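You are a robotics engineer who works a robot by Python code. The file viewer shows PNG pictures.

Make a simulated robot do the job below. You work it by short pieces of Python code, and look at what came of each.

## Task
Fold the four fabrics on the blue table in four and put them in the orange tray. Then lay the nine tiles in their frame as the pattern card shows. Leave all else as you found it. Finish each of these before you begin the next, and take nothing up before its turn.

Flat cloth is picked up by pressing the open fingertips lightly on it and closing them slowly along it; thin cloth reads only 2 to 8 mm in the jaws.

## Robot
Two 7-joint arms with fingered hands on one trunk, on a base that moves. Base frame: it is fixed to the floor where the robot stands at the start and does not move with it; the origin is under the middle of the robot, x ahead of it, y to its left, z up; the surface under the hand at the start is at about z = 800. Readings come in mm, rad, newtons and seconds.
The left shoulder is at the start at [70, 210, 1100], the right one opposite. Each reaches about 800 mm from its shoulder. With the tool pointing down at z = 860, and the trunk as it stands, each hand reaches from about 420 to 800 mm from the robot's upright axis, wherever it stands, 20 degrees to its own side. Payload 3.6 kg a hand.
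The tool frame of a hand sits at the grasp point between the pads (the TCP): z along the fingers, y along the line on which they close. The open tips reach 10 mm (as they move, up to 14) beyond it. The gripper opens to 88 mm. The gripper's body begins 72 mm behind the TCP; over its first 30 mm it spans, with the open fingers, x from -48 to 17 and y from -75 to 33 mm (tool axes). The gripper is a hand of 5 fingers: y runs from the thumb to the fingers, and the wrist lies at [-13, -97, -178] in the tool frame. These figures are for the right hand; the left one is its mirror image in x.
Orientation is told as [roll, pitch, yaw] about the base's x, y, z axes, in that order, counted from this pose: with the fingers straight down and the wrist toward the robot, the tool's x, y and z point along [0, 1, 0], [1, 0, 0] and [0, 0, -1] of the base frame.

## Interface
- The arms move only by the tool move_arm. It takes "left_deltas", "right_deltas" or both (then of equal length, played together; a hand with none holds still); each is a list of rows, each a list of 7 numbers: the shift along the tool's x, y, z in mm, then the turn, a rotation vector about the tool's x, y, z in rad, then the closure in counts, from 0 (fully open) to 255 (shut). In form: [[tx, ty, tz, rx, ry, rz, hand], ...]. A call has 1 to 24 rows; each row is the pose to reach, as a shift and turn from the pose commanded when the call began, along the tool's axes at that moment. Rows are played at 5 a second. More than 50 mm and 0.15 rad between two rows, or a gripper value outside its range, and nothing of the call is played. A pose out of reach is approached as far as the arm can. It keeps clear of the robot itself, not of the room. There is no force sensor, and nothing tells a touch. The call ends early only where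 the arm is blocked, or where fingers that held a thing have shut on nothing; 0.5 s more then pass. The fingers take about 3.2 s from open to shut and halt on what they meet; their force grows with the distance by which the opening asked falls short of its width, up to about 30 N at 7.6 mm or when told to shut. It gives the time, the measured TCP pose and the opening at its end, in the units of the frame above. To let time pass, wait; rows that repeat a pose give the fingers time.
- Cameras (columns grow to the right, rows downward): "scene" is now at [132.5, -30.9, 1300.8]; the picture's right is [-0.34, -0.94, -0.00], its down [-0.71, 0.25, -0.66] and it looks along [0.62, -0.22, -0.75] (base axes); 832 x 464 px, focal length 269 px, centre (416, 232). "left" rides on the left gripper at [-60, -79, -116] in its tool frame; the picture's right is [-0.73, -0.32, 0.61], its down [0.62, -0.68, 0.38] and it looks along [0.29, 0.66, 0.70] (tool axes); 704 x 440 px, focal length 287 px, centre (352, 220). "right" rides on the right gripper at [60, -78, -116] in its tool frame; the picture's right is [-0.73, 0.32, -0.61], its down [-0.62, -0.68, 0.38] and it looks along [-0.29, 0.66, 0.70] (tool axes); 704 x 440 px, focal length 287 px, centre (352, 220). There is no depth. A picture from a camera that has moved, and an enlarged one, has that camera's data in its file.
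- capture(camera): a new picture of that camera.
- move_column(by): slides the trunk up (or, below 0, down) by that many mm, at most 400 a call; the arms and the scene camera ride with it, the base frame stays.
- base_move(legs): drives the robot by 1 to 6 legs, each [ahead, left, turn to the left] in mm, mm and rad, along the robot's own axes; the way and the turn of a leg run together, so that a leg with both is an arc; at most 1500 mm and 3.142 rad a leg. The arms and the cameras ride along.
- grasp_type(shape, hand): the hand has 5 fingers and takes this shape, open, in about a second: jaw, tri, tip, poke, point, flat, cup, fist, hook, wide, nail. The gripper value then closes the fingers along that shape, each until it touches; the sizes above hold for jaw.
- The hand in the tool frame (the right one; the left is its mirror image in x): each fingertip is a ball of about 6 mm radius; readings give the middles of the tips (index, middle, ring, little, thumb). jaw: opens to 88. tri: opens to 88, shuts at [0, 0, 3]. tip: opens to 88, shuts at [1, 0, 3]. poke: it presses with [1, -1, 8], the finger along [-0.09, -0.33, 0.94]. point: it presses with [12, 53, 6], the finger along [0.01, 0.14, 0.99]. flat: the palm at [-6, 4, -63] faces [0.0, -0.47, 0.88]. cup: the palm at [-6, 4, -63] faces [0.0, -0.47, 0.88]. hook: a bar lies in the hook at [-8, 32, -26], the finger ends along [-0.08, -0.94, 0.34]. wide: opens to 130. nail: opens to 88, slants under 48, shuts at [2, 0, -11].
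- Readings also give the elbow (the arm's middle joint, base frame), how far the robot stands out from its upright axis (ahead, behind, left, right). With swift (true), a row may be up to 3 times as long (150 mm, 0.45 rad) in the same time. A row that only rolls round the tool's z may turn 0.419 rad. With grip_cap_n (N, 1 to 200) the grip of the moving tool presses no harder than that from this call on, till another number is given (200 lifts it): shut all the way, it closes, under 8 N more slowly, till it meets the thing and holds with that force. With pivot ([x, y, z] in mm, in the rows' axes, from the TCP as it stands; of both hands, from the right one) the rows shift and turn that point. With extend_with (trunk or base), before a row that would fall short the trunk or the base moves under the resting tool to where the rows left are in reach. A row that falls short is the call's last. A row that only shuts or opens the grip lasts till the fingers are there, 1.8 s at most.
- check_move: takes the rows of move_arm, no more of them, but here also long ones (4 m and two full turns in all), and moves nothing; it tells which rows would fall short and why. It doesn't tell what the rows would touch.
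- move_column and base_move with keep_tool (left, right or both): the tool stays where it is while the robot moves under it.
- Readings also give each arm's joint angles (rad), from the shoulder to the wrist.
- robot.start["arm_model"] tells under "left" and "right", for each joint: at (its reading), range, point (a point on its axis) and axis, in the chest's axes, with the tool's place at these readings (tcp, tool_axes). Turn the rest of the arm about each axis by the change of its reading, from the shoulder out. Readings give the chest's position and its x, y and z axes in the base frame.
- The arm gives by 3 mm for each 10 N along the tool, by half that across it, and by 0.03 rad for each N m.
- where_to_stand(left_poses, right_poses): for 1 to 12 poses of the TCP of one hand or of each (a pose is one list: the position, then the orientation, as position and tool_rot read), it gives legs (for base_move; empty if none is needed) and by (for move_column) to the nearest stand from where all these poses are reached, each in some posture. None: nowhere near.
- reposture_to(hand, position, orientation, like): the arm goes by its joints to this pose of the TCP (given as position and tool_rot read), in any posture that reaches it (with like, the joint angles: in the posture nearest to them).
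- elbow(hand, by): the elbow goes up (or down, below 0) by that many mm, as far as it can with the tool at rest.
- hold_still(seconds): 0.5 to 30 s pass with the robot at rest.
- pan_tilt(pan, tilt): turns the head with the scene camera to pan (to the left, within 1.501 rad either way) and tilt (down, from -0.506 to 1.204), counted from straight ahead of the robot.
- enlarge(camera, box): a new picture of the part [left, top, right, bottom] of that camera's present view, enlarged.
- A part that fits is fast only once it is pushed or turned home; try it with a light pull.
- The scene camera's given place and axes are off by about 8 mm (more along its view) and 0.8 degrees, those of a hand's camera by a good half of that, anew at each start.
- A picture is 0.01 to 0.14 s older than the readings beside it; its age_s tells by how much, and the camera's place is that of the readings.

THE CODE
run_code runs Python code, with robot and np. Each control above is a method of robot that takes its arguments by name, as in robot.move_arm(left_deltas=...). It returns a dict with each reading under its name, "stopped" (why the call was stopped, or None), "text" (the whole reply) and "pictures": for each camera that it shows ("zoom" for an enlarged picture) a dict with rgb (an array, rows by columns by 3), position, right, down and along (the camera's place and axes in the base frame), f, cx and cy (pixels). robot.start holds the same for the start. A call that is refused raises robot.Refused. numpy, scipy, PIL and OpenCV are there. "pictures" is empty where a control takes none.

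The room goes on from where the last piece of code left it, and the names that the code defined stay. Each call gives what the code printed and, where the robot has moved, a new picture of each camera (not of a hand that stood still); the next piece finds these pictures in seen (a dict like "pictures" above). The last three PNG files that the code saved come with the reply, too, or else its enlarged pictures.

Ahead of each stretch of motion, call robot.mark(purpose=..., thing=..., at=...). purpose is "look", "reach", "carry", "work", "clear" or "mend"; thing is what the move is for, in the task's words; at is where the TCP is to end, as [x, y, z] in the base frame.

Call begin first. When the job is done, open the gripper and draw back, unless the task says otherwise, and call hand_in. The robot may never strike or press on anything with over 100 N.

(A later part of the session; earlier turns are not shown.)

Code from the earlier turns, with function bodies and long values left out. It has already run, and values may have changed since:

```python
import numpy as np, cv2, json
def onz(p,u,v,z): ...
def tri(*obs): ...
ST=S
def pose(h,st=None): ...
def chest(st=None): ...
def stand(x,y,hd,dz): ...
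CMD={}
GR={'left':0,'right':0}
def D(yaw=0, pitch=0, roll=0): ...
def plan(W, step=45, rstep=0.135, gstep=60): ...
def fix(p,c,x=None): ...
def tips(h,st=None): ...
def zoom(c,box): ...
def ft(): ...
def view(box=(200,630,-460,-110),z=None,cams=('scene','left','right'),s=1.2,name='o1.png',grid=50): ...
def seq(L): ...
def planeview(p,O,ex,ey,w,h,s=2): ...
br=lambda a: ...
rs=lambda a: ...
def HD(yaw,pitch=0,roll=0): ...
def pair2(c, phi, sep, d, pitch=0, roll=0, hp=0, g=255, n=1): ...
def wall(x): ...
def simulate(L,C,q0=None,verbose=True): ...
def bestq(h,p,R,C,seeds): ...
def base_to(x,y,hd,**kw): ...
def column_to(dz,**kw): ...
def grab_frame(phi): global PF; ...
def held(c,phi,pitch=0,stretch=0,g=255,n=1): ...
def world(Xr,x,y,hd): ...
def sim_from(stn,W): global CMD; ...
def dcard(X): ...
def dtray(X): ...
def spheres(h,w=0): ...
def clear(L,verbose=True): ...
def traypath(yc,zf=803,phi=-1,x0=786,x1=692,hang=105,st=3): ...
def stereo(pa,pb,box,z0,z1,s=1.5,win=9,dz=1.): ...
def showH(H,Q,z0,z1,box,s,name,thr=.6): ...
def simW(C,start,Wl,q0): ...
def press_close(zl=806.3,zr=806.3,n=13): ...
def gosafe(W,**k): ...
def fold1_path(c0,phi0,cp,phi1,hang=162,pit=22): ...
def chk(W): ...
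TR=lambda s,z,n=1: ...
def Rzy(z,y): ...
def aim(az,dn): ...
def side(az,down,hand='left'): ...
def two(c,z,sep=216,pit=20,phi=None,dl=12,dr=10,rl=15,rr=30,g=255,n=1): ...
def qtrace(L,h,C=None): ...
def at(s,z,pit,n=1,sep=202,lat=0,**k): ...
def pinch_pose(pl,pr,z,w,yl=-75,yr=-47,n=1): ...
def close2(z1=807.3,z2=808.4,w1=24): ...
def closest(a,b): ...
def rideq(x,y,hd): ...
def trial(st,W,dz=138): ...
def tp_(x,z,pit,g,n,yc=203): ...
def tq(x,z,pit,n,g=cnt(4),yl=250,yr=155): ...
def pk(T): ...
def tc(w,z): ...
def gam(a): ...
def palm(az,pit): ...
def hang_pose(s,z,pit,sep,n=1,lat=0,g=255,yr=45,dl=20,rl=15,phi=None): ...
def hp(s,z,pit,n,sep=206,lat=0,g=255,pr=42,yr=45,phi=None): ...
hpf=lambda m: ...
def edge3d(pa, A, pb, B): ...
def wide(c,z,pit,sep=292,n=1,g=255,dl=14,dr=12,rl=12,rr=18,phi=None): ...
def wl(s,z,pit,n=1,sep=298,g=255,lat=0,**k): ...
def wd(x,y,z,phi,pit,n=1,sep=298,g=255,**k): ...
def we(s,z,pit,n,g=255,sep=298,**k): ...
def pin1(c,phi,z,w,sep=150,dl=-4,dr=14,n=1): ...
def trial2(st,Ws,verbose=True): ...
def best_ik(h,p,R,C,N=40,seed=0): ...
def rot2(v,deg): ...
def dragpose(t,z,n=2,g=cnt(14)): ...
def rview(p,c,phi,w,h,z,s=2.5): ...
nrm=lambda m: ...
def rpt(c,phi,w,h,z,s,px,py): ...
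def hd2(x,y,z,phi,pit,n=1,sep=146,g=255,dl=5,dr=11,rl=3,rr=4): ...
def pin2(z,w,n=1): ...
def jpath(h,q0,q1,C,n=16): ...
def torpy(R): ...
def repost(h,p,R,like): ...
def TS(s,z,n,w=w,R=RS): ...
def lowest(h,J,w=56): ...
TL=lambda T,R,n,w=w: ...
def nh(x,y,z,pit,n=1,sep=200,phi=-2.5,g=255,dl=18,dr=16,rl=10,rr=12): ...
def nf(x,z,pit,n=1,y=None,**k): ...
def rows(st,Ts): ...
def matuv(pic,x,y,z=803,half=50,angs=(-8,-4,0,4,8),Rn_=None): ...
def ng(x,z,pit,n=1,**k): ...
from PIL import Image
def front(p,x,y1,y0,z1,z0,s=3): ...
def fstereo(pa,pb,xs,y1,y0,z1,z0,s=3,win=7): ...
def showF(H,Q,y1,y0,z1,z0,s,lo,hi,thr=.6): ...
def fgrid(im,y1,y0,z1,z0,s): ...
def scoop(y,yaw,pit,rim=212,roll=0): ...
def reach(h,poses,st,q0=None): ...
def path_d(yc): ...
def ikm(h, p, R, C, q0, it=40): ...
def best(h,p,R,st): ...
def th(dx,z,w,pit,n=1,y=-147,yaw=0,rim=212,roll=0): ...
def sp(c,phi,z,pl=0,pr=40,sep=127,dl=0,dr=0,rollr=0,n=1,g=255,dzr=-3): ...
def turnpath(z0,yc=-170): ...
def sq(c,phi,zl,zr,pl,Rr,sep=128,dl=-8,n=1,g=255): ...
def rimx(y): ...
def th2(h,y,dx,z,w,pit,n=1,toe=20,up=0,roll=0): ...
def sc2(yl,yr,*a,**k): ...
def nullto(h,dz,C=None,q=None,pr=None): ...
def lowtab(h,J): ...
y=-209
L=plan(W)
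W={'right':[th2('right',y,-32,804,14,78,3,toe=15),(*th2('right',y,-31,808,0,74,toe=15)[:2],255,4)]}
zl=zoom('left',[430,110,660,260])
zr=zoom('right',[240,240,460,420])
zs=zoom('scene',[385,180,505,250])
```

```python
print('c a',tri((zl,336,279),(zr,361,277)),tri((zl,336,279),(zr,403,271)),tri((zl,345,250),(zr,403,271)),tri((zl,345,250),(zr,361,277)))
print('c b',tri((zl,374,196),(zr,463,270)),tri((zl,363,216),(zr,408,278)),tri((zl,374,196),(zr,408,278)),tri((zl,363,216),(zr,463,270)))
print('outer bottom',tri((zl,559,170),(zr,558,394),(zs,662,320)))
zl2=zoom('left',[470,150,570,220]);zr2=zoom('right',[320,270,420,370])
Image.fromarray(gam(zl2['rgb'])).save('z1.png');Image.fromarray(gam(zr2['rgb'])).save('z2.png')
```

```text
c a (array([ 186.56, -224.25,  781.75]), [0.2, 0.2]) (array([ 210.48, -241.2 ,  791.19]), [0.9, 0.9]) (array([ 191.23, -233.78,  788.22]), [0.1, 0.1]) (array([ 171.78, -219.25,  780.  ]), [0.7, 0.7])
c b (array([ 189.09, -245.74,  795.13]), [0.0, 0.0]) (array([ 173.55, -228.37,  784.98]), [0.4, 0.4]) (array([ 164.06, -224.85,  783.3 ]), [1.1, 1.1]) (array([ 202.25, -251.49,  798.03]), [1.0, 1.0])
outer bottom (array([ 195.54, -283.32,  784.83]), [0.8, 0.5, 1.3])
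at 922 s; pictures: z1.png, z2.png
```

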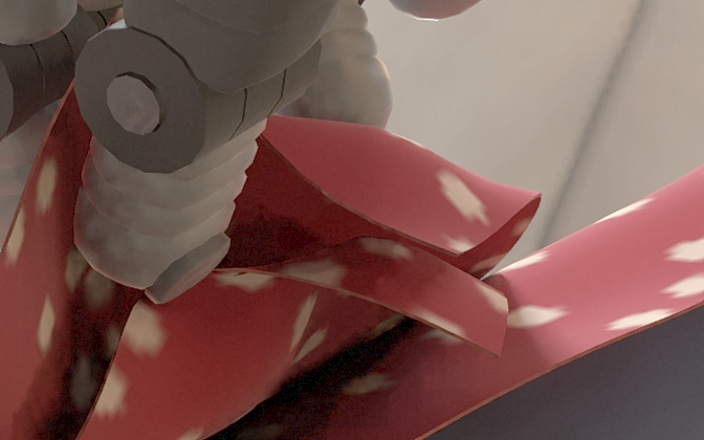

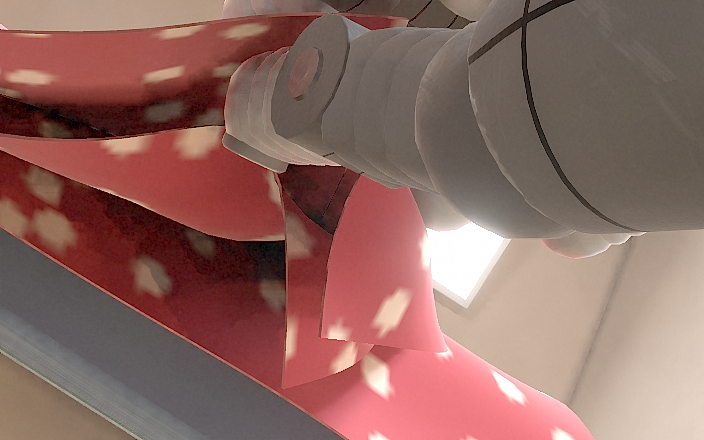

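```python
robot.mark(purpose='mend',thing='red fabric: square the upper half',at=[197,-243,818])
W={'right':[((190,-224,838),D(17,70),255,3),((212,-243,846),D(22,68),255,3),((204,-245,828),D(23,72),255,3),((197,-244,819),D(23,76),255,2)]}
print(chk(W))
r=gosafe(W);print(tips('right').round())
zl=zoom('left',[320,110,660,345]);zs=zoom('scene',[385,180,505,250])
Image.fromarray(gam(zl['rgb'])).save('z1.png');Image.fromarray(zs['rgb']).save('z3.png')
```

```text
every row is in reach
["right joints allow a turn about the tool's z of: [1.047, -1.92]"]
 right p=[ 197.3 -243.7  817.7] err=[ 0.3  0.3 -1.3] rerr=[ 0.08 -0.05 -0.22] w=0.0 elb=[-237.0, -422.0, 872.0] q=[-0.26  0.41 -0.39  1.7   0.22  0.67  0.05]
 t 924.8 chest [-241.2, -99.2, 1155.2] stands [470.0, 270.0, 270.0, 400.0] stopped: None
[[ 199. -237.  821.]
 [ 205. -251.  821.]
 [ 206. -266.  816.]
 [ 203. -280.  821.]
 [ 199. -243.  812.]]
at 925 s; pictures: scene, right, z1.png, z3.png
```

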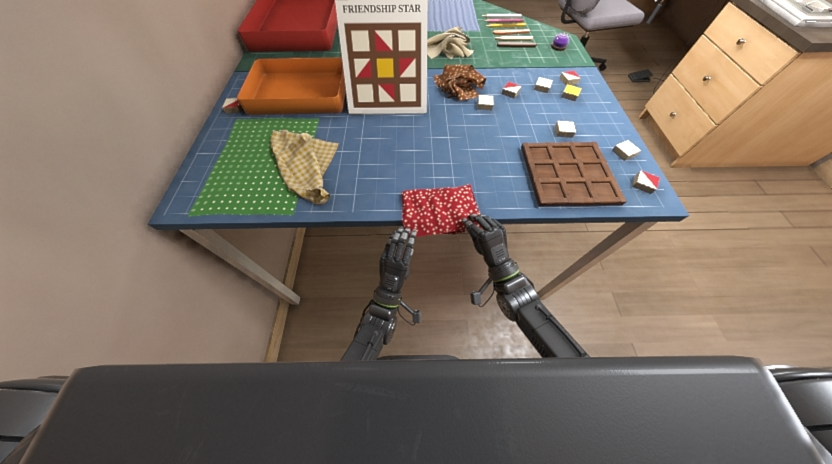

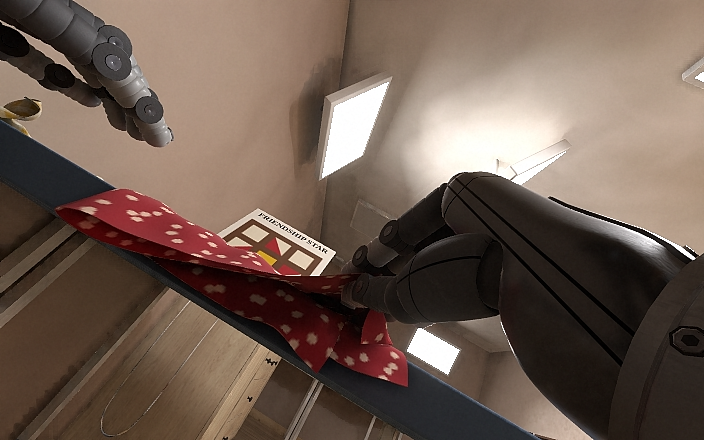

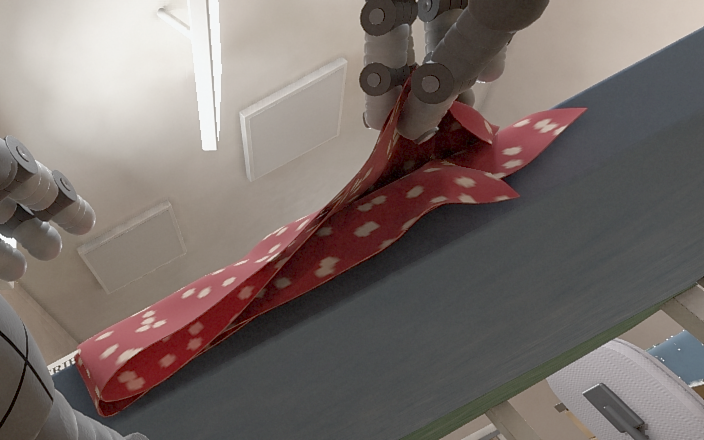

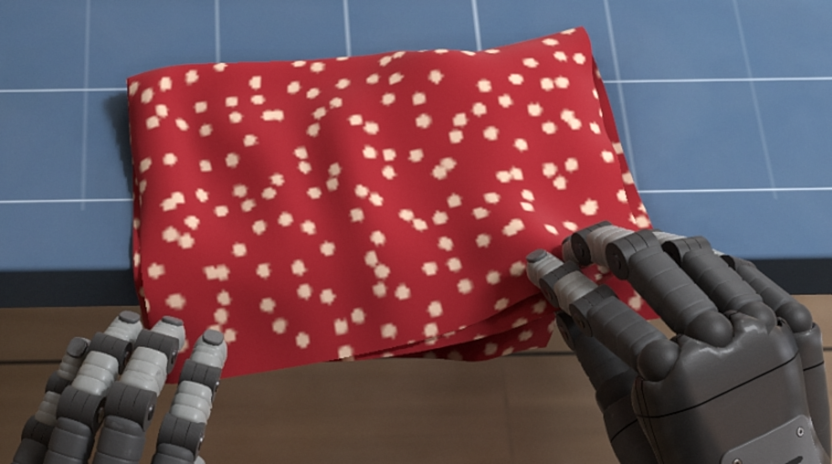

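```python
print(tri((zl,100,414),(fix(robot.capture(camera='right')['pictures']['right'],'right'),57,212)),tri((zl,520,196),(fix(robot.capture(camera='right')['pictures']['right'],'right'),317,372),(zs,546,346)))
robot.mark(purpose='reach',thing='red fabric, its four loose edges',at=[200,-116,806])
yl=-116;yr=-230
WL=[th2('left',yl,-25,740,74,82,4),th2('left',yl,12,740,74,82,4),th2('left',yl,10,755,66,80,2),th2('left',yl,4,764,58,80,2),th2('left',yl,-6,768,54,80,2),th2('left',yl,-12,780,44,80,2),th2('left',yl,-16,794,32,78,3)]
WR=[th2('right',-243,-13,809,22,76,4,toe=26),th2('right',-240,-50,800,36,78,4,toe=24),th2('right',-236,-55,780,50,80,2,toe=22),th2('right',-233,-52,760,60,80,2),th2('right',yr,-46,748,66,82,2),th2('right',yr,-42,742,72,82,2),th2('right',yr,-38,740,74,82,3)]
W={'left':WL,'right':WR};L=plan(W);clear(L);print(chk(W))
r=gosafe(W);print(tips('left').round())
zl=zoom('left',[300,150,660,400]);zr=zoom('right',[40,100,440,380])
Image.fromarray(gam(zl['rgb'])).save('z1.png');Image.fromarray(gam(zr['rgb'])).save('z2.png')
```

```text
(array([194.68, -98.79, 768.73]), [0.9, 0.9]) (array([ 195.69, -243.66,  769.81]), [0.7, 0.5, 0.8])
{'left': {'card': 362, 'tray': 415, 'wall': 472}, 'right': {'card': 401, 'tray': 524, 'wall': 687}, 'hands': 56}
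every row is in reach
["left joints allow a turn about the tool's z of: [3.665, -0.349]", "right joints allow a turn about the tool's z of: [1.222, -1.92]"]
 left p=[ 201.2 -116.9  815.5] err=[ 0.04 -0.26 -0.64] rerr=[-0.32 -0.07  0.2 ] w=31.7 elb=[-217.0, 101.0, 852.0] q=[-0.27  0.01 -0.41  1.59  0.    0.68 -0.12]
 right p=[ 175.9 -228.8  781.1] err=[ 1.02  0.32 -1.9 ] rerr=[ 0.01 -0.05 -0.19] w=73.5 elb=[-241.0, -376.0, 859.0] q=[-0.27  0.26 -0.39  1.48  0.17  0.94 -0.04]
 t 932.3 chest [-241.2, -99.0, 1155.2] stands [460.0, 270.0, 270.0, 350.0] stopped: None
[[ 205. -125.  836.]
 [ 212. -112.  836.]
 [ 214.  -99.  838.]
 [ 210.  -82.  841.]
 [ 199. -117.  792.]]
at 932 s; pictures: scene, right, left, z1.png, z2.png
```

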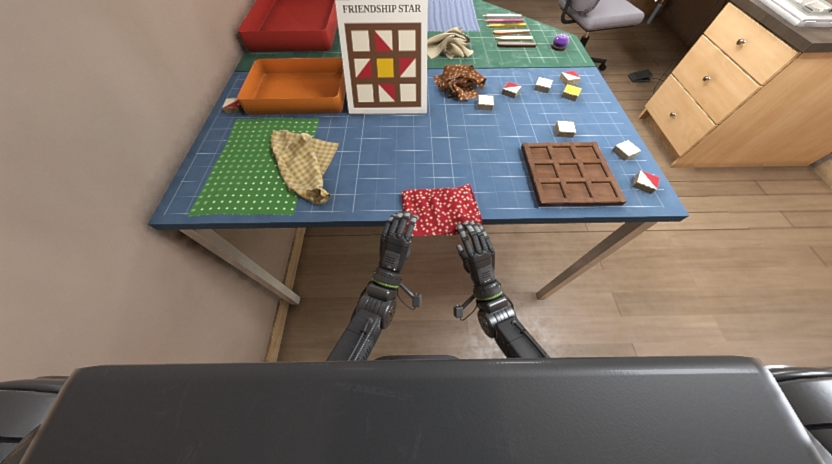

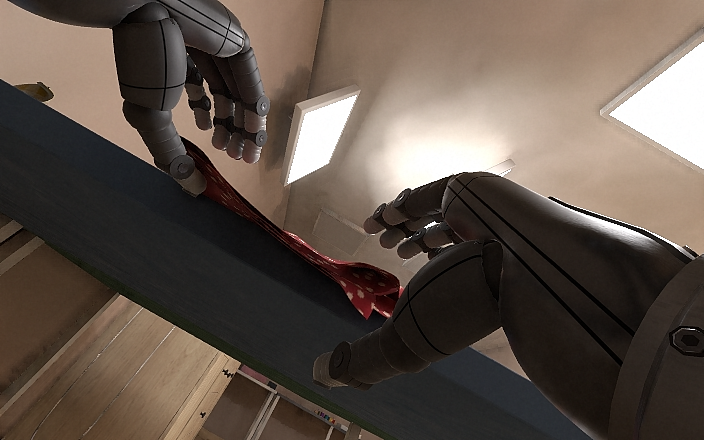

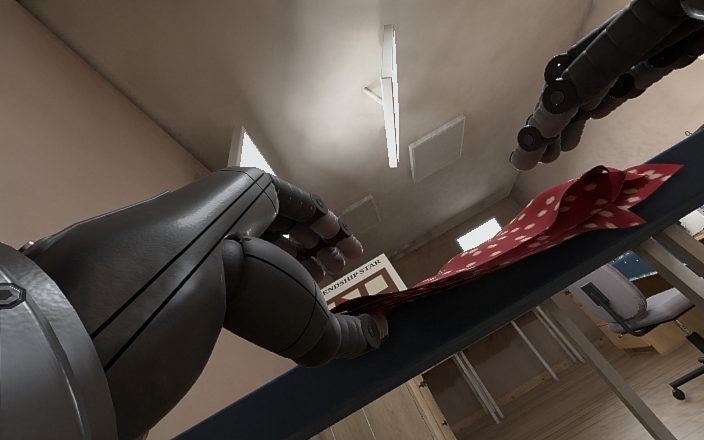

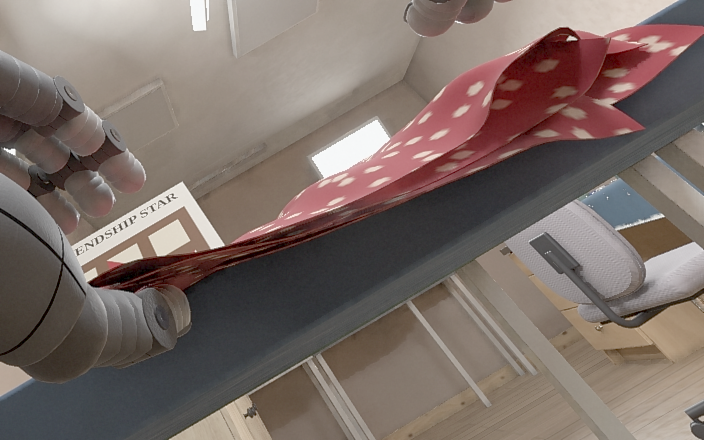

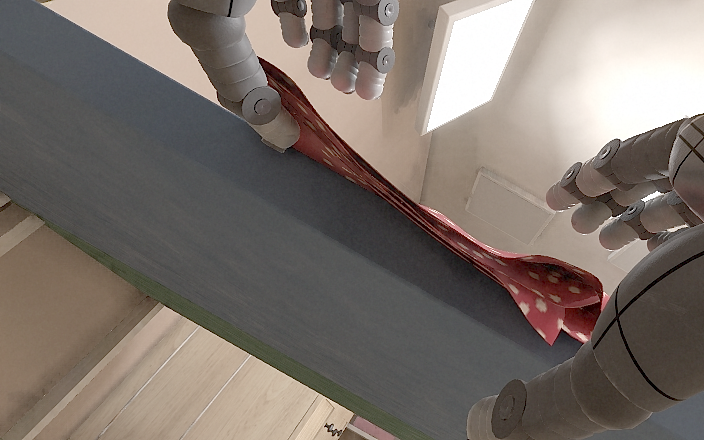

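```python
robot.mark(purpose='reach',thing='red fabric, its four loose edges',at=[198,-230,806])
WL=[th2('left',yl,-16,797,18,77,3),(*th2('left',yl,-16,799,0,76)[:2],255,2),(None,None,255,2),(None,None,255,2),(None,None,255,3)]
WR=[th2('right',yr,6,748,68,82,3),th2('right',yr,2,763,58,80,2),th2('right',yr,-7,769,54,80,2),th2('right',yr,-10,781,44,80,2),th2('right',yr,-12,794,34,78,3)]
W={'left':WL,'right':WR};print(chk(W))
r=gosafe(W);print(tips('right').round())
zl=zoom('left',[440,100,704,280]);zr=zoom('right',[240,220,460,400])
Image.fromarray(gam(zl['rgb'])).save('z1.png');Image.fromarray(gam(zr['rgb'])).save('z2.png')
```

```text
every row is in reach
["left joints allow a turn about the tool's z of: [3.665, -0.349]", "right joints allow a turn about the tool's z of: [0.873, -1.92]"]
 left p=[ 198.6 -116.   805.1] err=[ 0.29 -0.57 -0.45] rerr=[-0.2  -0.2   0.08] w=0.0 elb=[-220.0, 102.0, 853.0] q=[-0.28  0.01 -0.41  1.58  0.    0.66 -0.12]
 right p=[ 200.5 -228.8  815.8] err=[ 0.73  0.66 -1.32] rerr=[-0.21  0.04 -0.37] w=31.7 elb=[-242.0, -383.0, 861.0] q=[-0.27  0.28 -0.36  1.66  0.2   0.7  -0.05]
 t 935.5 chest [-241.3, -99.0, 1155.2] stands [470.0, 270.0, 270.0, 350.0] stopped: None
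[[ 207. -222.  837.]
 [ 211. -235.  839.]
 [ 211. -249.  837.]
 [ 206. -264.  842.]
 [ 198. -230.  793.]]
at 936 s; pictures: scene, right, left, z1.png, z2.png
```

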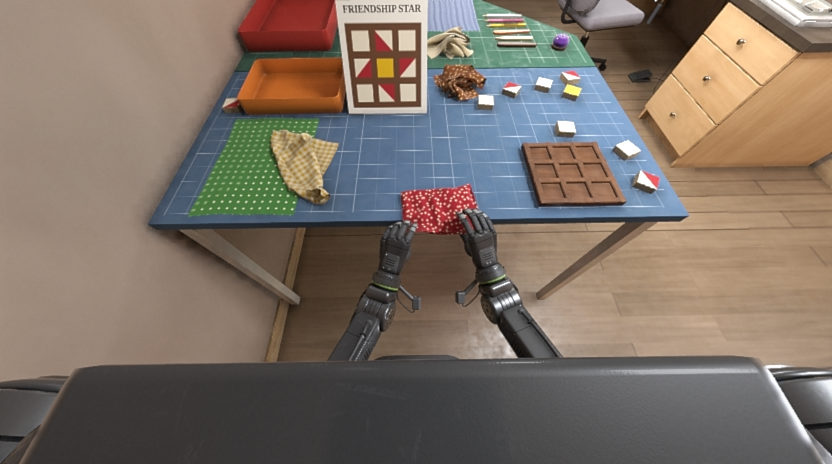

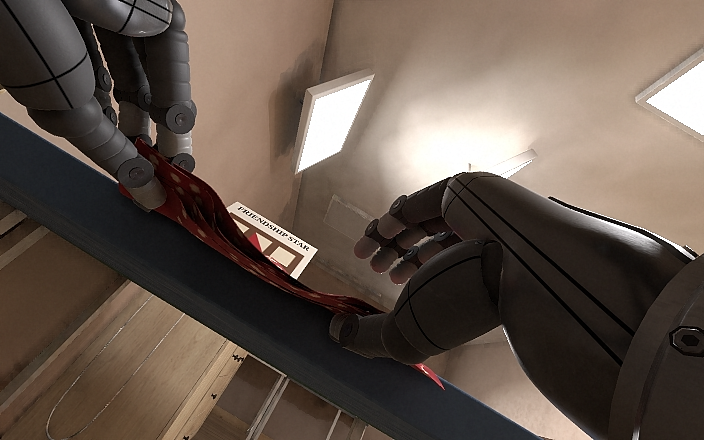

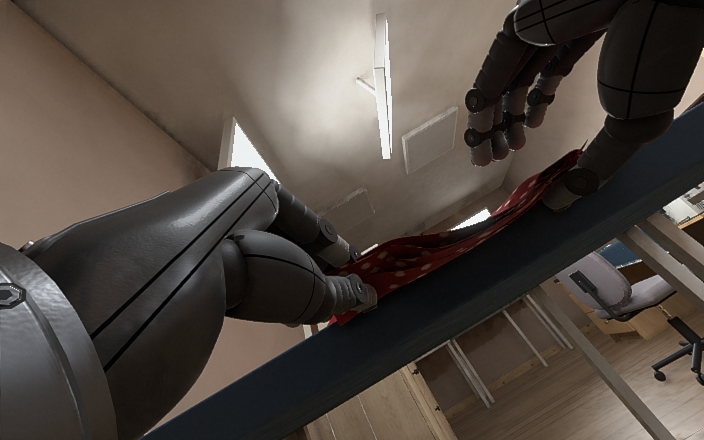

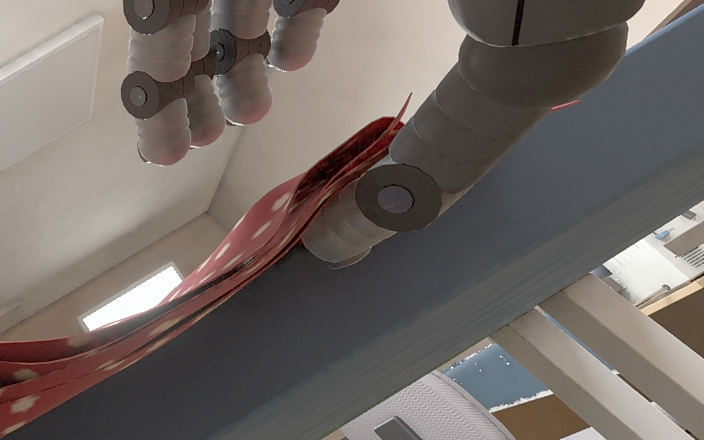

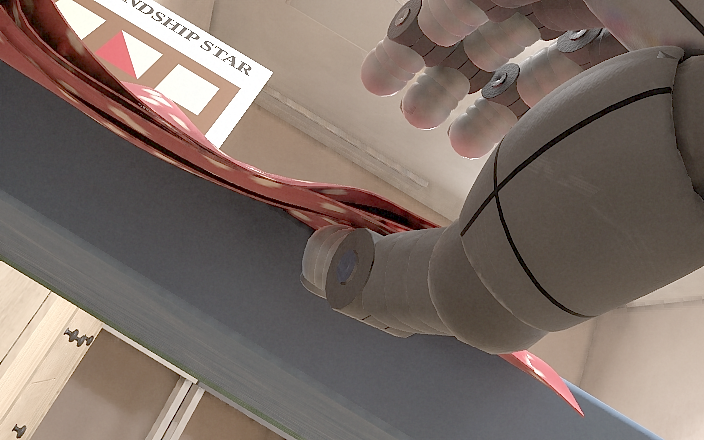

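```python
W={'right':[th2('right',yr,-12,799,18,76,3),(*th2('right',yr,-12,802,0,74)[:2],255,4)],'left':[(None,None,255,3),(*th2('left',yl,-16,802,0,74)[:2],255,4)]}
r=gosafe(W);ft()
c0=grab_frame(-1);print(c0)
def lay(yc,z0=804,xe=718,ph=0):
    return [held([690,yc-10,z0+200],ph+3,-30),held([790,yc,z0+175],ph,-30),held([815,yc,z0+122],ph,-32,n=2),held([790,yc,z0+98],ph,-36,n=2),held([755,yc,z0+70],ph,-42,n=2),held([730,yc,z0+42],ph,-47,n=2),held([xe,yc,z0+22],ph,-50,n=2)]
up=[held(c0+[25,0,45],-1,-8),held(c0+[75,0,120],-1,-24),held(c0+[90,0,150],-1,-30)]
L=plan(seq(up));simulate(L,chest());print(chk(seq(up)))
old=dict(CMD)
for st in [(30,20,9,138),(30,20,9,100),(30,60,5,138),(30,20,12,120),(30,-20,12,120)]:
    P=lay(205)
    print(st,[best('left',*p['left'][:2],st)[0] for p in P],[best('right',*p['right'][:2],st)[0] for p in P])
for h in CMD: CMD[h]=P[0][h][:2]
clear(plan(seq(P)));CMD.update(old)
```

```text
["left joints allow a turn about the tool's z of: [3.84, -0.349]", "right joints allow a turn about the tool's z of: [0.873, -1.745]"]
 right p=[ 197.6 -230.   807. ] err=[ 0.78  0.36 -1.59] rerr=[-0.2   0.19  0.03] w=5.6 elb=[-249.0, -385.0, 863.0] q=[-0.3   0.28 -0.35  1.7   0.21  0.62 -0.05]
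 left p=[ 198.  -116.3  807.7] err=[-0.52 -0.78 -0.89] rerr=[-0.2  -0.09 -0.02] w=0.0 elb=[-225.0, 103.0, 854.0] q=[-0.3   0.01 -0.41  1.63  0.    0.59 -0.12]
 t 941.3 chest [-241.3, -99.0, 1155.2] stands [460.0, 270.0, 270.0, 350.0] stopped: None
left [[-5.2, 4.9, 3.5], [9.0, 5.5, 5.4], [24.3, -2.8, -0.2], [35.4, 0.2, -9.4], [-0.2, -6.0, 4.1]] z [811.5 811.5 805.  810.4 800.8]
right [[4.7, 11.4, 3.7], [-8.4, 1.9, 3.8], [-23.5, -1.5, -0.7], [-35.9, 0.8, -9.5], [-0.5, -12.9, 1.9]] z [817.  807.8 805.7 810.3 794.1]
[ 197.67 -172.94  808.59]
left err 0.0 margin 0.15 wall 341 q [ 0.01 -0.26 -0.27  2.14  0.01 -0.78 -0.06] elbow end [-134.   22.  861.]
right err 0.0 margin 0.31 wall 732 q [ 0.06  0.09 -0.15  2.2   0.28 -0.82  0.04] elbow end [-138. -338.  852.]
every row is in reach
(30, 20, 9, 138) [1.03, 0.53, -52, -37, 0.21, 0.48, 0.47] [0.62, 0.45, -21, 0.21, 0.39, 0.42, 0.41]
(30, 20, 9, 100) [0.96, 0.71, -37, -4, 0.63, 0.75, 0.75] [0.59, 0.5, 0.3, 0.39, 0.47, 0.5, 0.5]
(30, 60, 5, 138) [0.93, 0.79, -30, 0.21, 0.66, 0.76, 0.75] [0.67, 0.46, -18, 0.26, 0.4, 0.44, 0.44]
(30, 20, 12, 120) [1.05, 0.43, -54, -45, -2, 0.46, 0.46] [0.62, 0.55, 0.37, 0.45, 0.52, 0.54, 0.54]
(30, -20, 12, 120) [1.1, -3, -65, -47, -16, 0.16, -2] [0.56, 0.43, -19, 0.22, 0.38, 0.41, 0.4]
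{'left': {'card': 190, 'tray': 9, 'wall': 77}, 'right': {'card': 5, 'tray': 13, 'wall': 296}, 'hands': 53}
at 941 s; pictures: scene, right, left
```

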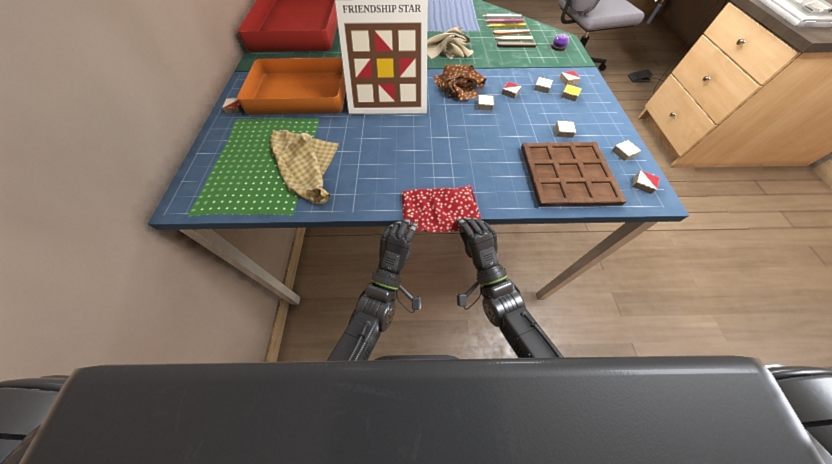

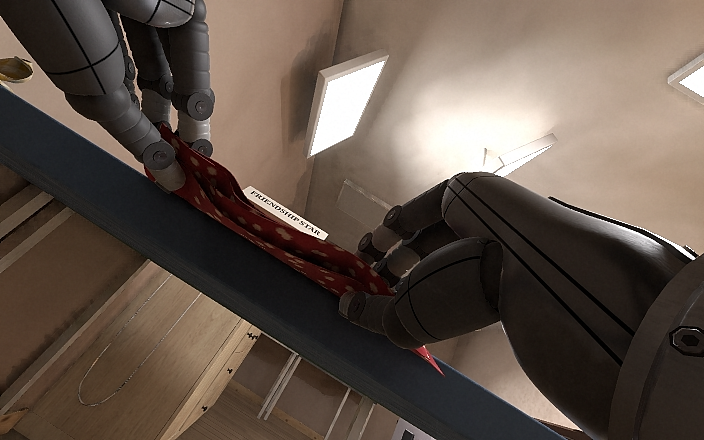

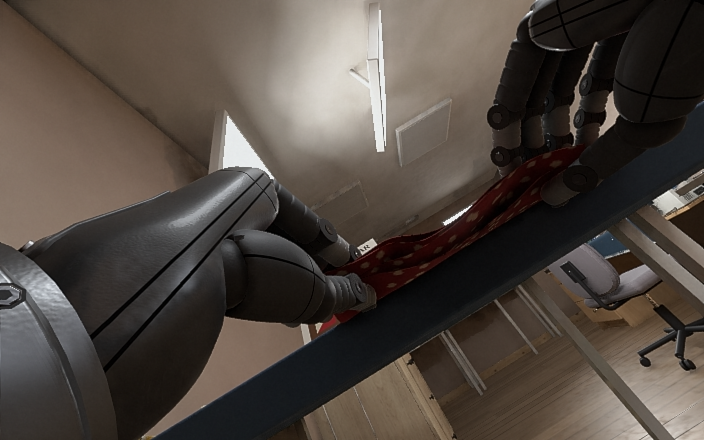

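```python
robot.mark(purpose='carry',thing='folded red fabric',at=[718,280,826])
r=gosafe(seq([held(c0+[8,0,18],-1,-3,n=3),held(c0+[25,0,45],-1,-8,n=2)]));ft()
zl=zoom('left',[300,120,660,380]);Image.fromarray(gam(zl['rgb'])).save('z1.png')
for st in [(30,60,5,100),(30,60,5,70),(30,100,3,100),(30,80,3,80),(30,120,0,80)]:
    P=lay(225)
    print(st,[best('left',*p['left'][:2],st)[0] for p in P],[best('right',*p['right'][:2],st)[0] for p in P],reach('left',[p['left'] for p in P],st,[0,0,-.3,1.9,0,-.5,0])[3])
old=dict(CMD)
for h in CMD: CMD[h]=P[0][h][:2]
clear(plan(seq(P)));CMD.update(old)
```

```text
["left joints allow a turn about the tool's z of: [4.189, -0.175]", "right joints allow a turn about the tool's z of: [0.524, -4.014]"]
 left p=[ 222.7 -116.   853.3] err=[-0.82 -0.48 -0.32] rerr=[-0.4  -0.28  0.12] w=0.0 elb=[-223.0, 97.0, 854.0] q=[-0.29 -0.01 -0.39  1.87  0.03  0.22 -0.1 ]
 right p=[ 222.3 -229.6  852.4] err=[ 0.48  0.76 -1.17] rerr=[-0.14  0.23 -0.04] w=0.0 elb=[-247.0, -384.0, 862.0] q=[-0.29  0.27 -0.29  1.94  0.26  0.24 -0.05]
 t 943.2 chest [-241.2, -99.0, 1155.2] stands [490.0, 270.0, 270.0, 350.0] stopped: None
left [[-5.2, 4.9, 3.5], [9.0, 5.5, 5.4], [24.3, -2.8, -0.2], [35.4, 0.2, -9.4], [-0.2, -6.0, 4.1]] z [856.7 855.8 849.5 855.3 846.2]
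right [[4.2, 6.8, 3.2], [-10.4, 3.2, 3.8], [-23.5, -1.5, -0.7], [-34.9, -0.5, -9.5], [1.1, -6.6, 2.0]] z [857.5 853.4 850.3 854.2 845.6]
(30, 60, 5, 100) [0.87, 0.89, 0.16, 0.58, 0.83, 0.91, 0.91] [0.59, 0.45, -3, 0.32, 0.42, 0.45, 0.45] 34
(30, 60, 5, 70) [0.83, 0.96, 0.51, 0.73, 0.94, 0.98, 0.98] [0.57, 0.48, 0.3, 0.39, 0.47, 0.5, 0.5] 15
(30, 100, 3, 100) [0.81, 0.92, 0.53, 0.74, 0.91, 0.96, 0.96] [0.65, 0.51, 0.3, 0.4, 0.49, 0.52, 0.53] -14
(30, 80, 3, 80) [0.79, 0.98, 0.61, 0.8, 0.98, 1.01, 0.98] [0.61, 0.47, 0.27, 0.37, 0.46, 0.49, 0.5] -3
(30, 120, 0, 80) [0.73, 1.01, 0.79, 0.91, 1.01, 1.05, 1.05] [0.66, 0.51, 0.31, 0.41, 0.5, 0.53, 0.54] -11
{'left': {'card': 210, 'tray': 9, 'wall': 57}, 'right': {'card': 22, 'tray': 13, 'wall': 276}, 'hands': 53}
at 943 s; pictures: scene, right, left, z1.png
```

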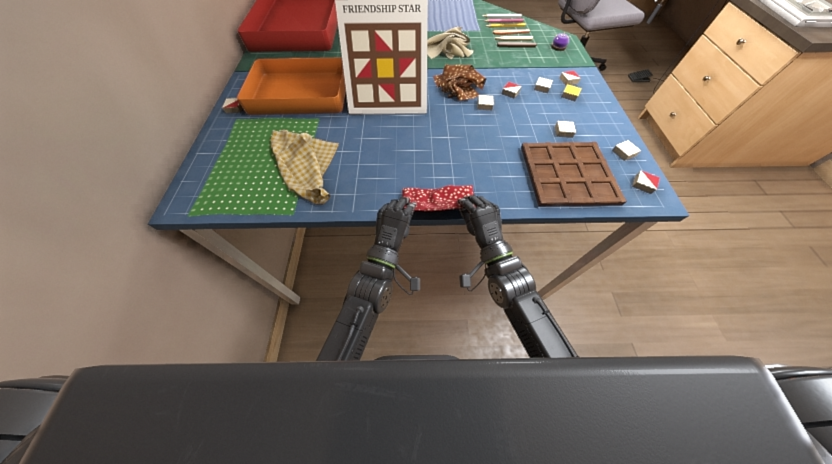

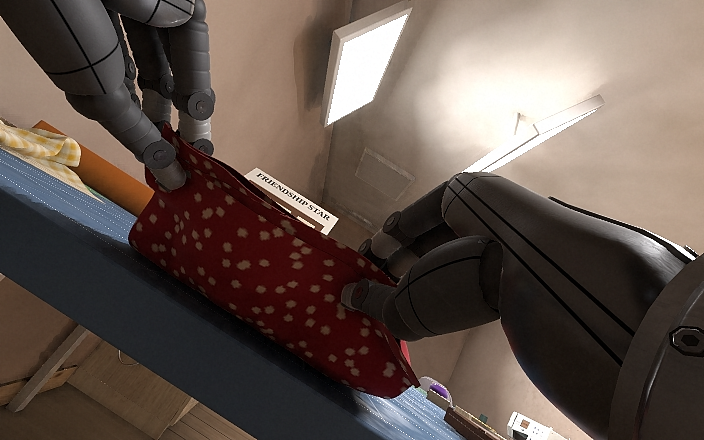

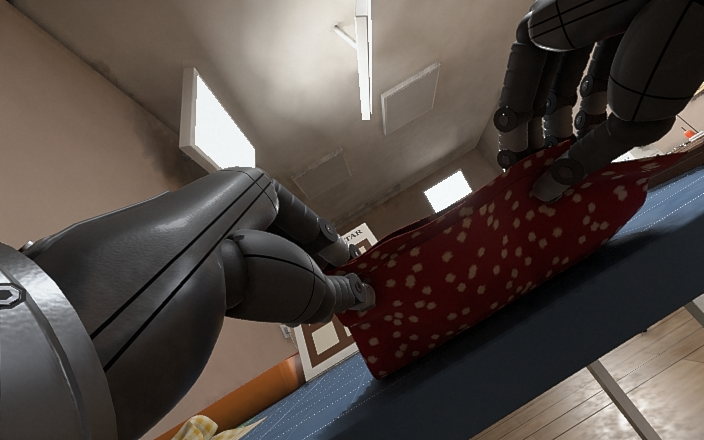

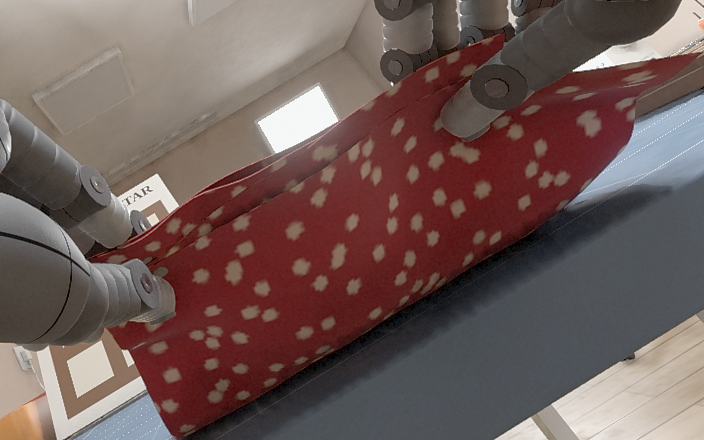

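```python
def fullsim(pre,st,post,up=0,verbose=True):
    # pre: list of 2-hand poses at present stand; then column/base ride to st; then post
    old=dict(CMD);C0=chest();q={h:np.array(ST[h+'_joint angles']) for h in CMD}
    try:
        if pre:
            L=plan(seq(pre));o=simulate(L,C0,verbose=False);q={h:o[h]['q'] for h in o}
            for h in CMD: CMD[h]=L[h][-1][:2]
            if verbose:print('pre',[(h,round(o[h]['err']),round(float(o[h]['margin']),2)) for h in o])
        C=stand(st[0],st[1],np.radians(st[2]),st[3])
        for h in CMD: CMD[h]=(C[1]@(C0[1].T@(CMD[h][0]-C0[0]))+C[0],C[1]@C0[1].T@CMD[h][1])
        if verbose:print(st,'hands',[CMD[h][0].round() for h in CMD])
        L=plan(seq(post));o=simulate(L,C,q,verbose=False);c=clear(L,False)
        ez={h:round(min([e[2] for e in o[h]['elb'] if e[0]>150]+[9999])) for h in o}
        print([(h,round(o[h]['err']),round(float(o[h]['margin']),2),'wall',round(o[h]['wall']),'elbz',ez[h],o[h]['q'].round(1).tolist()) for h in o],c)
    finally: CMD.update(old)
up=[held(c0+[60,0,100],-1,-20),held(c0+[80,5,140],-1,-30)]
for st in [(30,60,5,100),(30,40,6,100),(30,30,8,90),(30,50,6,85)]: fullsim(up,st,lay(225))
```

```text
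pre [('left', 0, 0.17), ('right', 0, 0.29)]
(30, 60, 5, 100) hands [array([553., 122., 994.]), array([567.,   9., 994.])]
[('left', 49, 0.03, 'wall', 34, 'elbz', 903, [1.0, 0.1, -0.1, 0.1, 1.6, -0.6, -1.4]), ('right', 36, 0.03, 'wall', 307, 'elbz', 898, [1.0, -0.4, -0.1, 0.1, -1.4, -0.1, 1.7])] {'left': {'card': 155, 'tray': 9, 'wall': 57}, 'right': {'card': 22, 'tray': 13, 'wall': 276}, 'hands': 53}
pre [('left', 0, 0.17), ('right', 0, 0.29)]
(30, 40, 6, 100) hands [array([552., 112., 994.]), array([568.,  -2., 994.])]
[('left', 41, 0.03, 'wall', 35, 'elbz', 904, [1.0, 0.1, -0.1, 0.1, 1.6, -0.6, -1.4]), ('right', 31, 0.03, 'wall', 309, 'elbz', 898, [1.0, -0.4, -0.1, 0.1, -1.5, -0.2, 1.7])] {'left': {'card': 151, 'tray': 9, 'wall': 57}, 'right': {'card': 22, 'tray': 13, 'wall': 276}, 'hands': 53}
pre [('left', 0, 0.17), ('right', 0, 0.29)]
(30, 30, 8, 90) hands [array([549., 120., 984.]), array([569.,   7., 984.])]
[('left', 37, 0.03, 'wall', 37, 'elbz', 895, [1.1, 0.1, -0.1, 0.1, 1.6, -0.6, -1.3]), ('right', 38, 0.03, 'wall', 304, 'elbz', 889, [1.0, -0.4, 0.0, 0.1, -1.5, -0.2, 1.6])] {'left': {'card': 153, 'tray': 9, 'wall': 57}, 'right': {'card': 22, 'tray': 13, 'wall': 276}, 'hands': 53}
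pre [('left', 0, 0.17), ('right', 0, 0.29)]
(30, 50, 6, 85) hands [array([552., 122., 979.]), array([568.,   8., 979.])]
[('left', 52, 0.03, 'wall', 32, 'elbz', 890, [1.1, 0.1, -0.1, 0.1, 1.6, -0.6, -1.3]), ('right', 0, 0.03, 'wall', 321, 'elbz', 884, [0.6, -0.3, -0.3, 0.9, -0.3, -0.5, 0.6])] {'left': {'card': 151, 'tray': 9, 'wall': 57}, 'right': {'card': 22, 'tray': 13, 'wall': 276}, 'hands': 53}
at 943 s; pictures: none, as the robot has not moved
```

```python
def lay(yc,z0=804,xe=718,ph=0):
    return [held([700,yc-10,z0+195],ph+3,-26),held([775,yc,z0+160],ph,-19),held([790,yc,z0+118],ph,-19,n=2),held([773,yc,z0+95],ph,-26,n=2),held([750,yc,z0+68],ph,-36,n=2),held([730,yc,z0+42],ph,-45,n=2),held([xe,yc,z0+22],ph,-50,n=2)]
up=[held(c0+[60,0,100],-1,-20),held(c0+[90,5,160],-1,-28)]
for st in [(30,60,5,85),(30,60,6,75),(30,75,4,85),(30,50,6,75)]: fullsim(up,st,lay(222))
```

```text
pre [('left', 0, 0.17), ('right', 0, 0.3)]
(30, 60, 5, 85) hands [array([563., 124., 999.]), array([577.,  10., 999.])]
[('left', 0, 0.26, 'wall', 14, 'elbz', 888, [0.8, 0.5, -0.8, 1.0, 1.3, -0.3, -0.2]), ('right', 0, 0.03, 'wall', 325, 'elbz', 886, [0.7, -0.1, -0.6, 1.0, -0.2, -0.6, 0.8])] {'left': {'card': 150, 'tray': 9, 'wall': 61}, 'right': {'card': 25, 'tray': 13, 'wall': 280}, 'hands': 53}
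pre [('left', 0, 0.17), ('right', 0, 0.3)]
(30, 60, 6, 75) hands [array([561., 133., 989.]), array([578.,  19., 989.])]
[('left', 0, 0.25, 'wall', 15, 'elbz', 878, [0.8, 0.4, -0.8, 1.0, 1.2, -0.4, -0.1]), ('right', 2, 0.03, 'wall', 325, 'elbz', 876, [0.7, -0.1, -0.6, 1.0, -0.2, -0.6, 0.8])] {'left': {'card': 152, 'tray': 9, 'wall': 61}, 'right': {'card': 25, 'tray': 13, 'wall': 280}, 'hands': 53}
pre [('left', 0, 0.17), ('right', 0, 0.3)]
(30, 75, 4, 85) hands [array([564., 130., 999.]), array([576.,  15., 999.])]
[('left', 0, 0.25, 'wall', 2, 'elbz', 888, [0.7, 0.5, -0.8, 1.1, 1.1, -0.3, -0.0]), ('right', 1, 0.03, 'wall', 325, 'elbz', 886, [0.6, -0.3, -0.3, 1.0, -0.2, -0.5, 0.5])] {'left': {'card': 152, 'tray': 9, 'wall': 61}, 'right': {'card': 25, 'tray': 13, 'wall': 280}, 'hands': 53}
pre [('left', 0, 0.17), ('right', 0, 0.3)]
(30, 50, 6, 75) hands [array([561., 123., 989.]), array([578.,   9., 989.])]
[('left', 0, 0.26, 'wall', 25, 'elbz', 878, [0.8, 0.4, -0.7, 1.0, 1.2, -0.4, -0.2]), ('right', 0, 0.03, 'wall', 325, 'elbz', 876, [0.7, -0.1, -0.5, 1.0, -0.3, -0.6, 0.8])] {'left': {'card': 147, 'tray': 9, 'wall': 61}, 'right': {'card': 25, 'tray': 13, 'wall': 280}, 'hands': 53}
at 943 s; pictures: none, as the robot has not moved
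```

```python
robot.mark(purpose='carry',thing='folded red fabric',at=[718,280,826])
r=gosafe(seq(up),quiet=True)
column_to(80)
base_to(28,50,6)
print(pose('left')[0],pose('right')[0],ST['left_elbow'],ST['right_elbow'])
zs=zoom('scene',[230,60,560,300]);Image.fromarray(zs['rgb']).save('z1.png')
o=view((600,900,30,420),z=854,cams=('scene',),s=2,name='o1.png')
```

```text
["left joints allow a turn about the tool's z of: [5.411, -0.175]", "right joints allow a turn about the tool's z of: [0.349, -5.236]"]
chest [-240.0, -99.0, 1179.9] None
base [33.1, 46.1, 0.107] stands [550.0, 270.0, 270.0, 320.0] None
[560.1 116.7 992.7] [576.5   5.5 992.1] [138.0, 256.0, 877.1] [183.0, -201.0, 881.0]
at 950 s; pictures: scene, right, left, z1.png, o1.png
```

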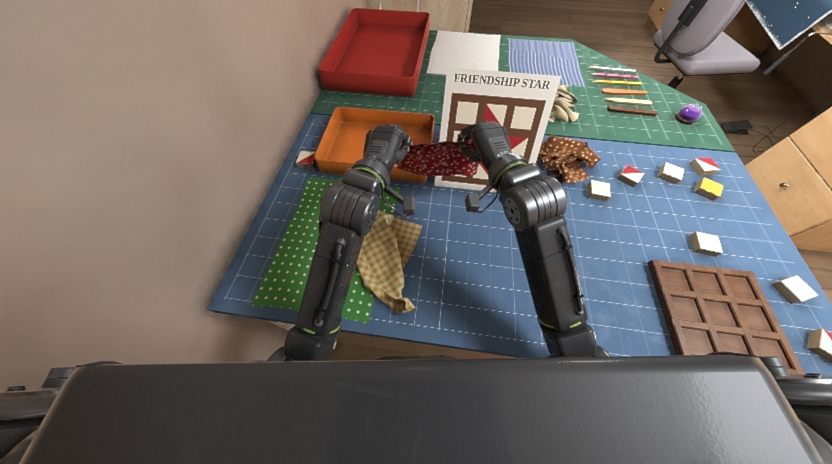

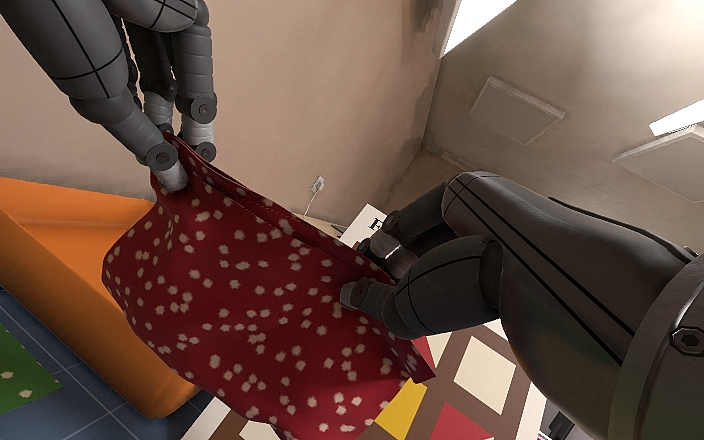

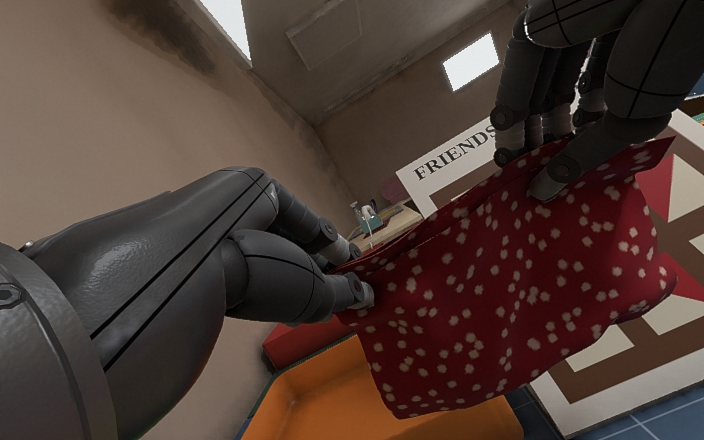

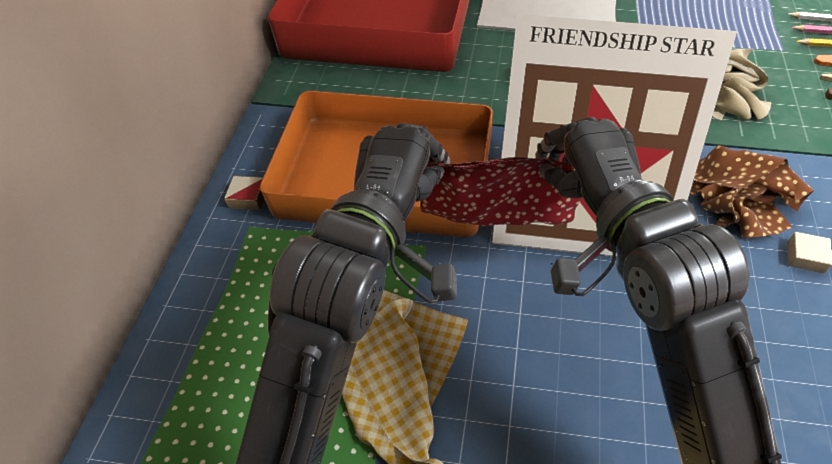

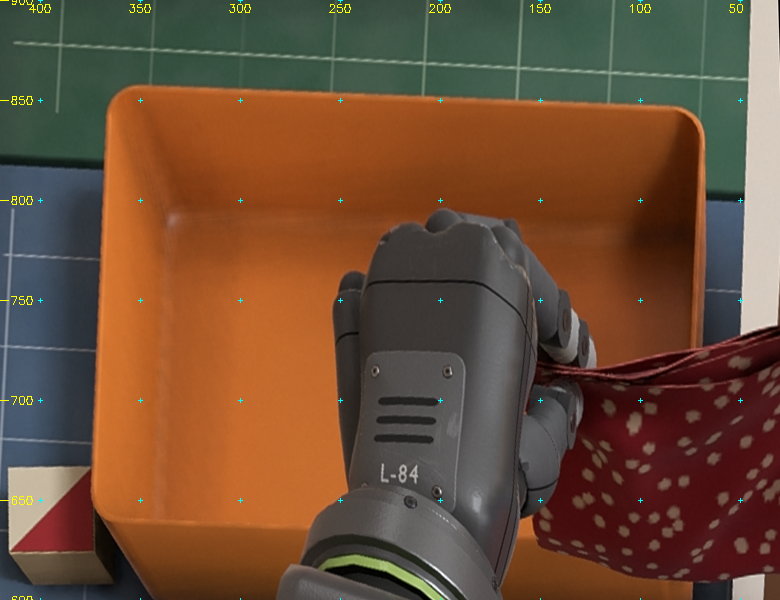

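```python
P=[held([610,170,996],5,-28)]+lay(228,ph=-1)
W=seq(P);L=plan(W);simulate(L,chest());clear(L);print(chk(W))
W=seq(P[:4])
if 'every row' in chk(seq(P)):
    r=gosafe(W,step=35);ft()
    zs=zoom('scene',[290,80,460,200]);Image.fromarray(zs['rgb']).save('z1.png')
```

```text
left err 0.0 margin 0.38 wall -12 q [ 1.28  0.54 -1.95  0.95  1.1   0.15  0.85] elbow end [ 329.  426. 1090.]
right err 0.0 margin 0.03 wall 316 q [ 0.64 -0.25 -0.36  0.92 -0.37 -0.54  0.72] elbow end [312. -48. 959.]
{'left': {'card': 158, 'tray': 9, 'wall': 52}, 'right': {'card': 33, 'tray': 12, 'wall': 272}, 'hands': 52}
every row is in reach
["left joints allow a turn about the tool's z of: [0.175, -0.349]", "right joints allow a turn about the tool's z of: [0.524, -0.873]"]
 left p=[791.  285.7 922.4] err=[0.14 0.28 0.35] rerr=[ 0.03 -0.16 -0.26] w=0.0 elb=[336.0, 385.0, 1054.0] q=[ 1.11  0.41 -1.45  0.64  0.86  0.49  0.59]
 right p=[789.  170.6 922.2] err=[-0.14  0.02  0.25] rerr=[0.15 0.19 0.  ] w=0.0 elb=[370.0, -73.0, 1011.0] q=[ 0.92 -0.11 -0.93  0.65 -1.35 -0.48  2.13]
 t 953.5 chest [38.4, 49.3, 1180.3] stands [800.0, 270.0, 370.0, 270.0] stopped: None
left [[-6.7, 5.5, 5.0], [9.2, 6.2, 4.9], [24.3, -2.8, -0.2], [35.4, 0.2, -9.4], [1.0, -5.4, 2.5]] z [925.  923.6 917.1 923.2 916.4]
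right [[5.1, 7.6, 2.8], [-10.2, 3.0, 4.9], [-23.5, -1.5, -0.7], [-34.9, -0.5, -9.5], [1.5, -6.9, 2.7]] z [927.4 920.9 919.  923.5 915.2]
at 954 s; pictures: scene, right, left, z1.png
```

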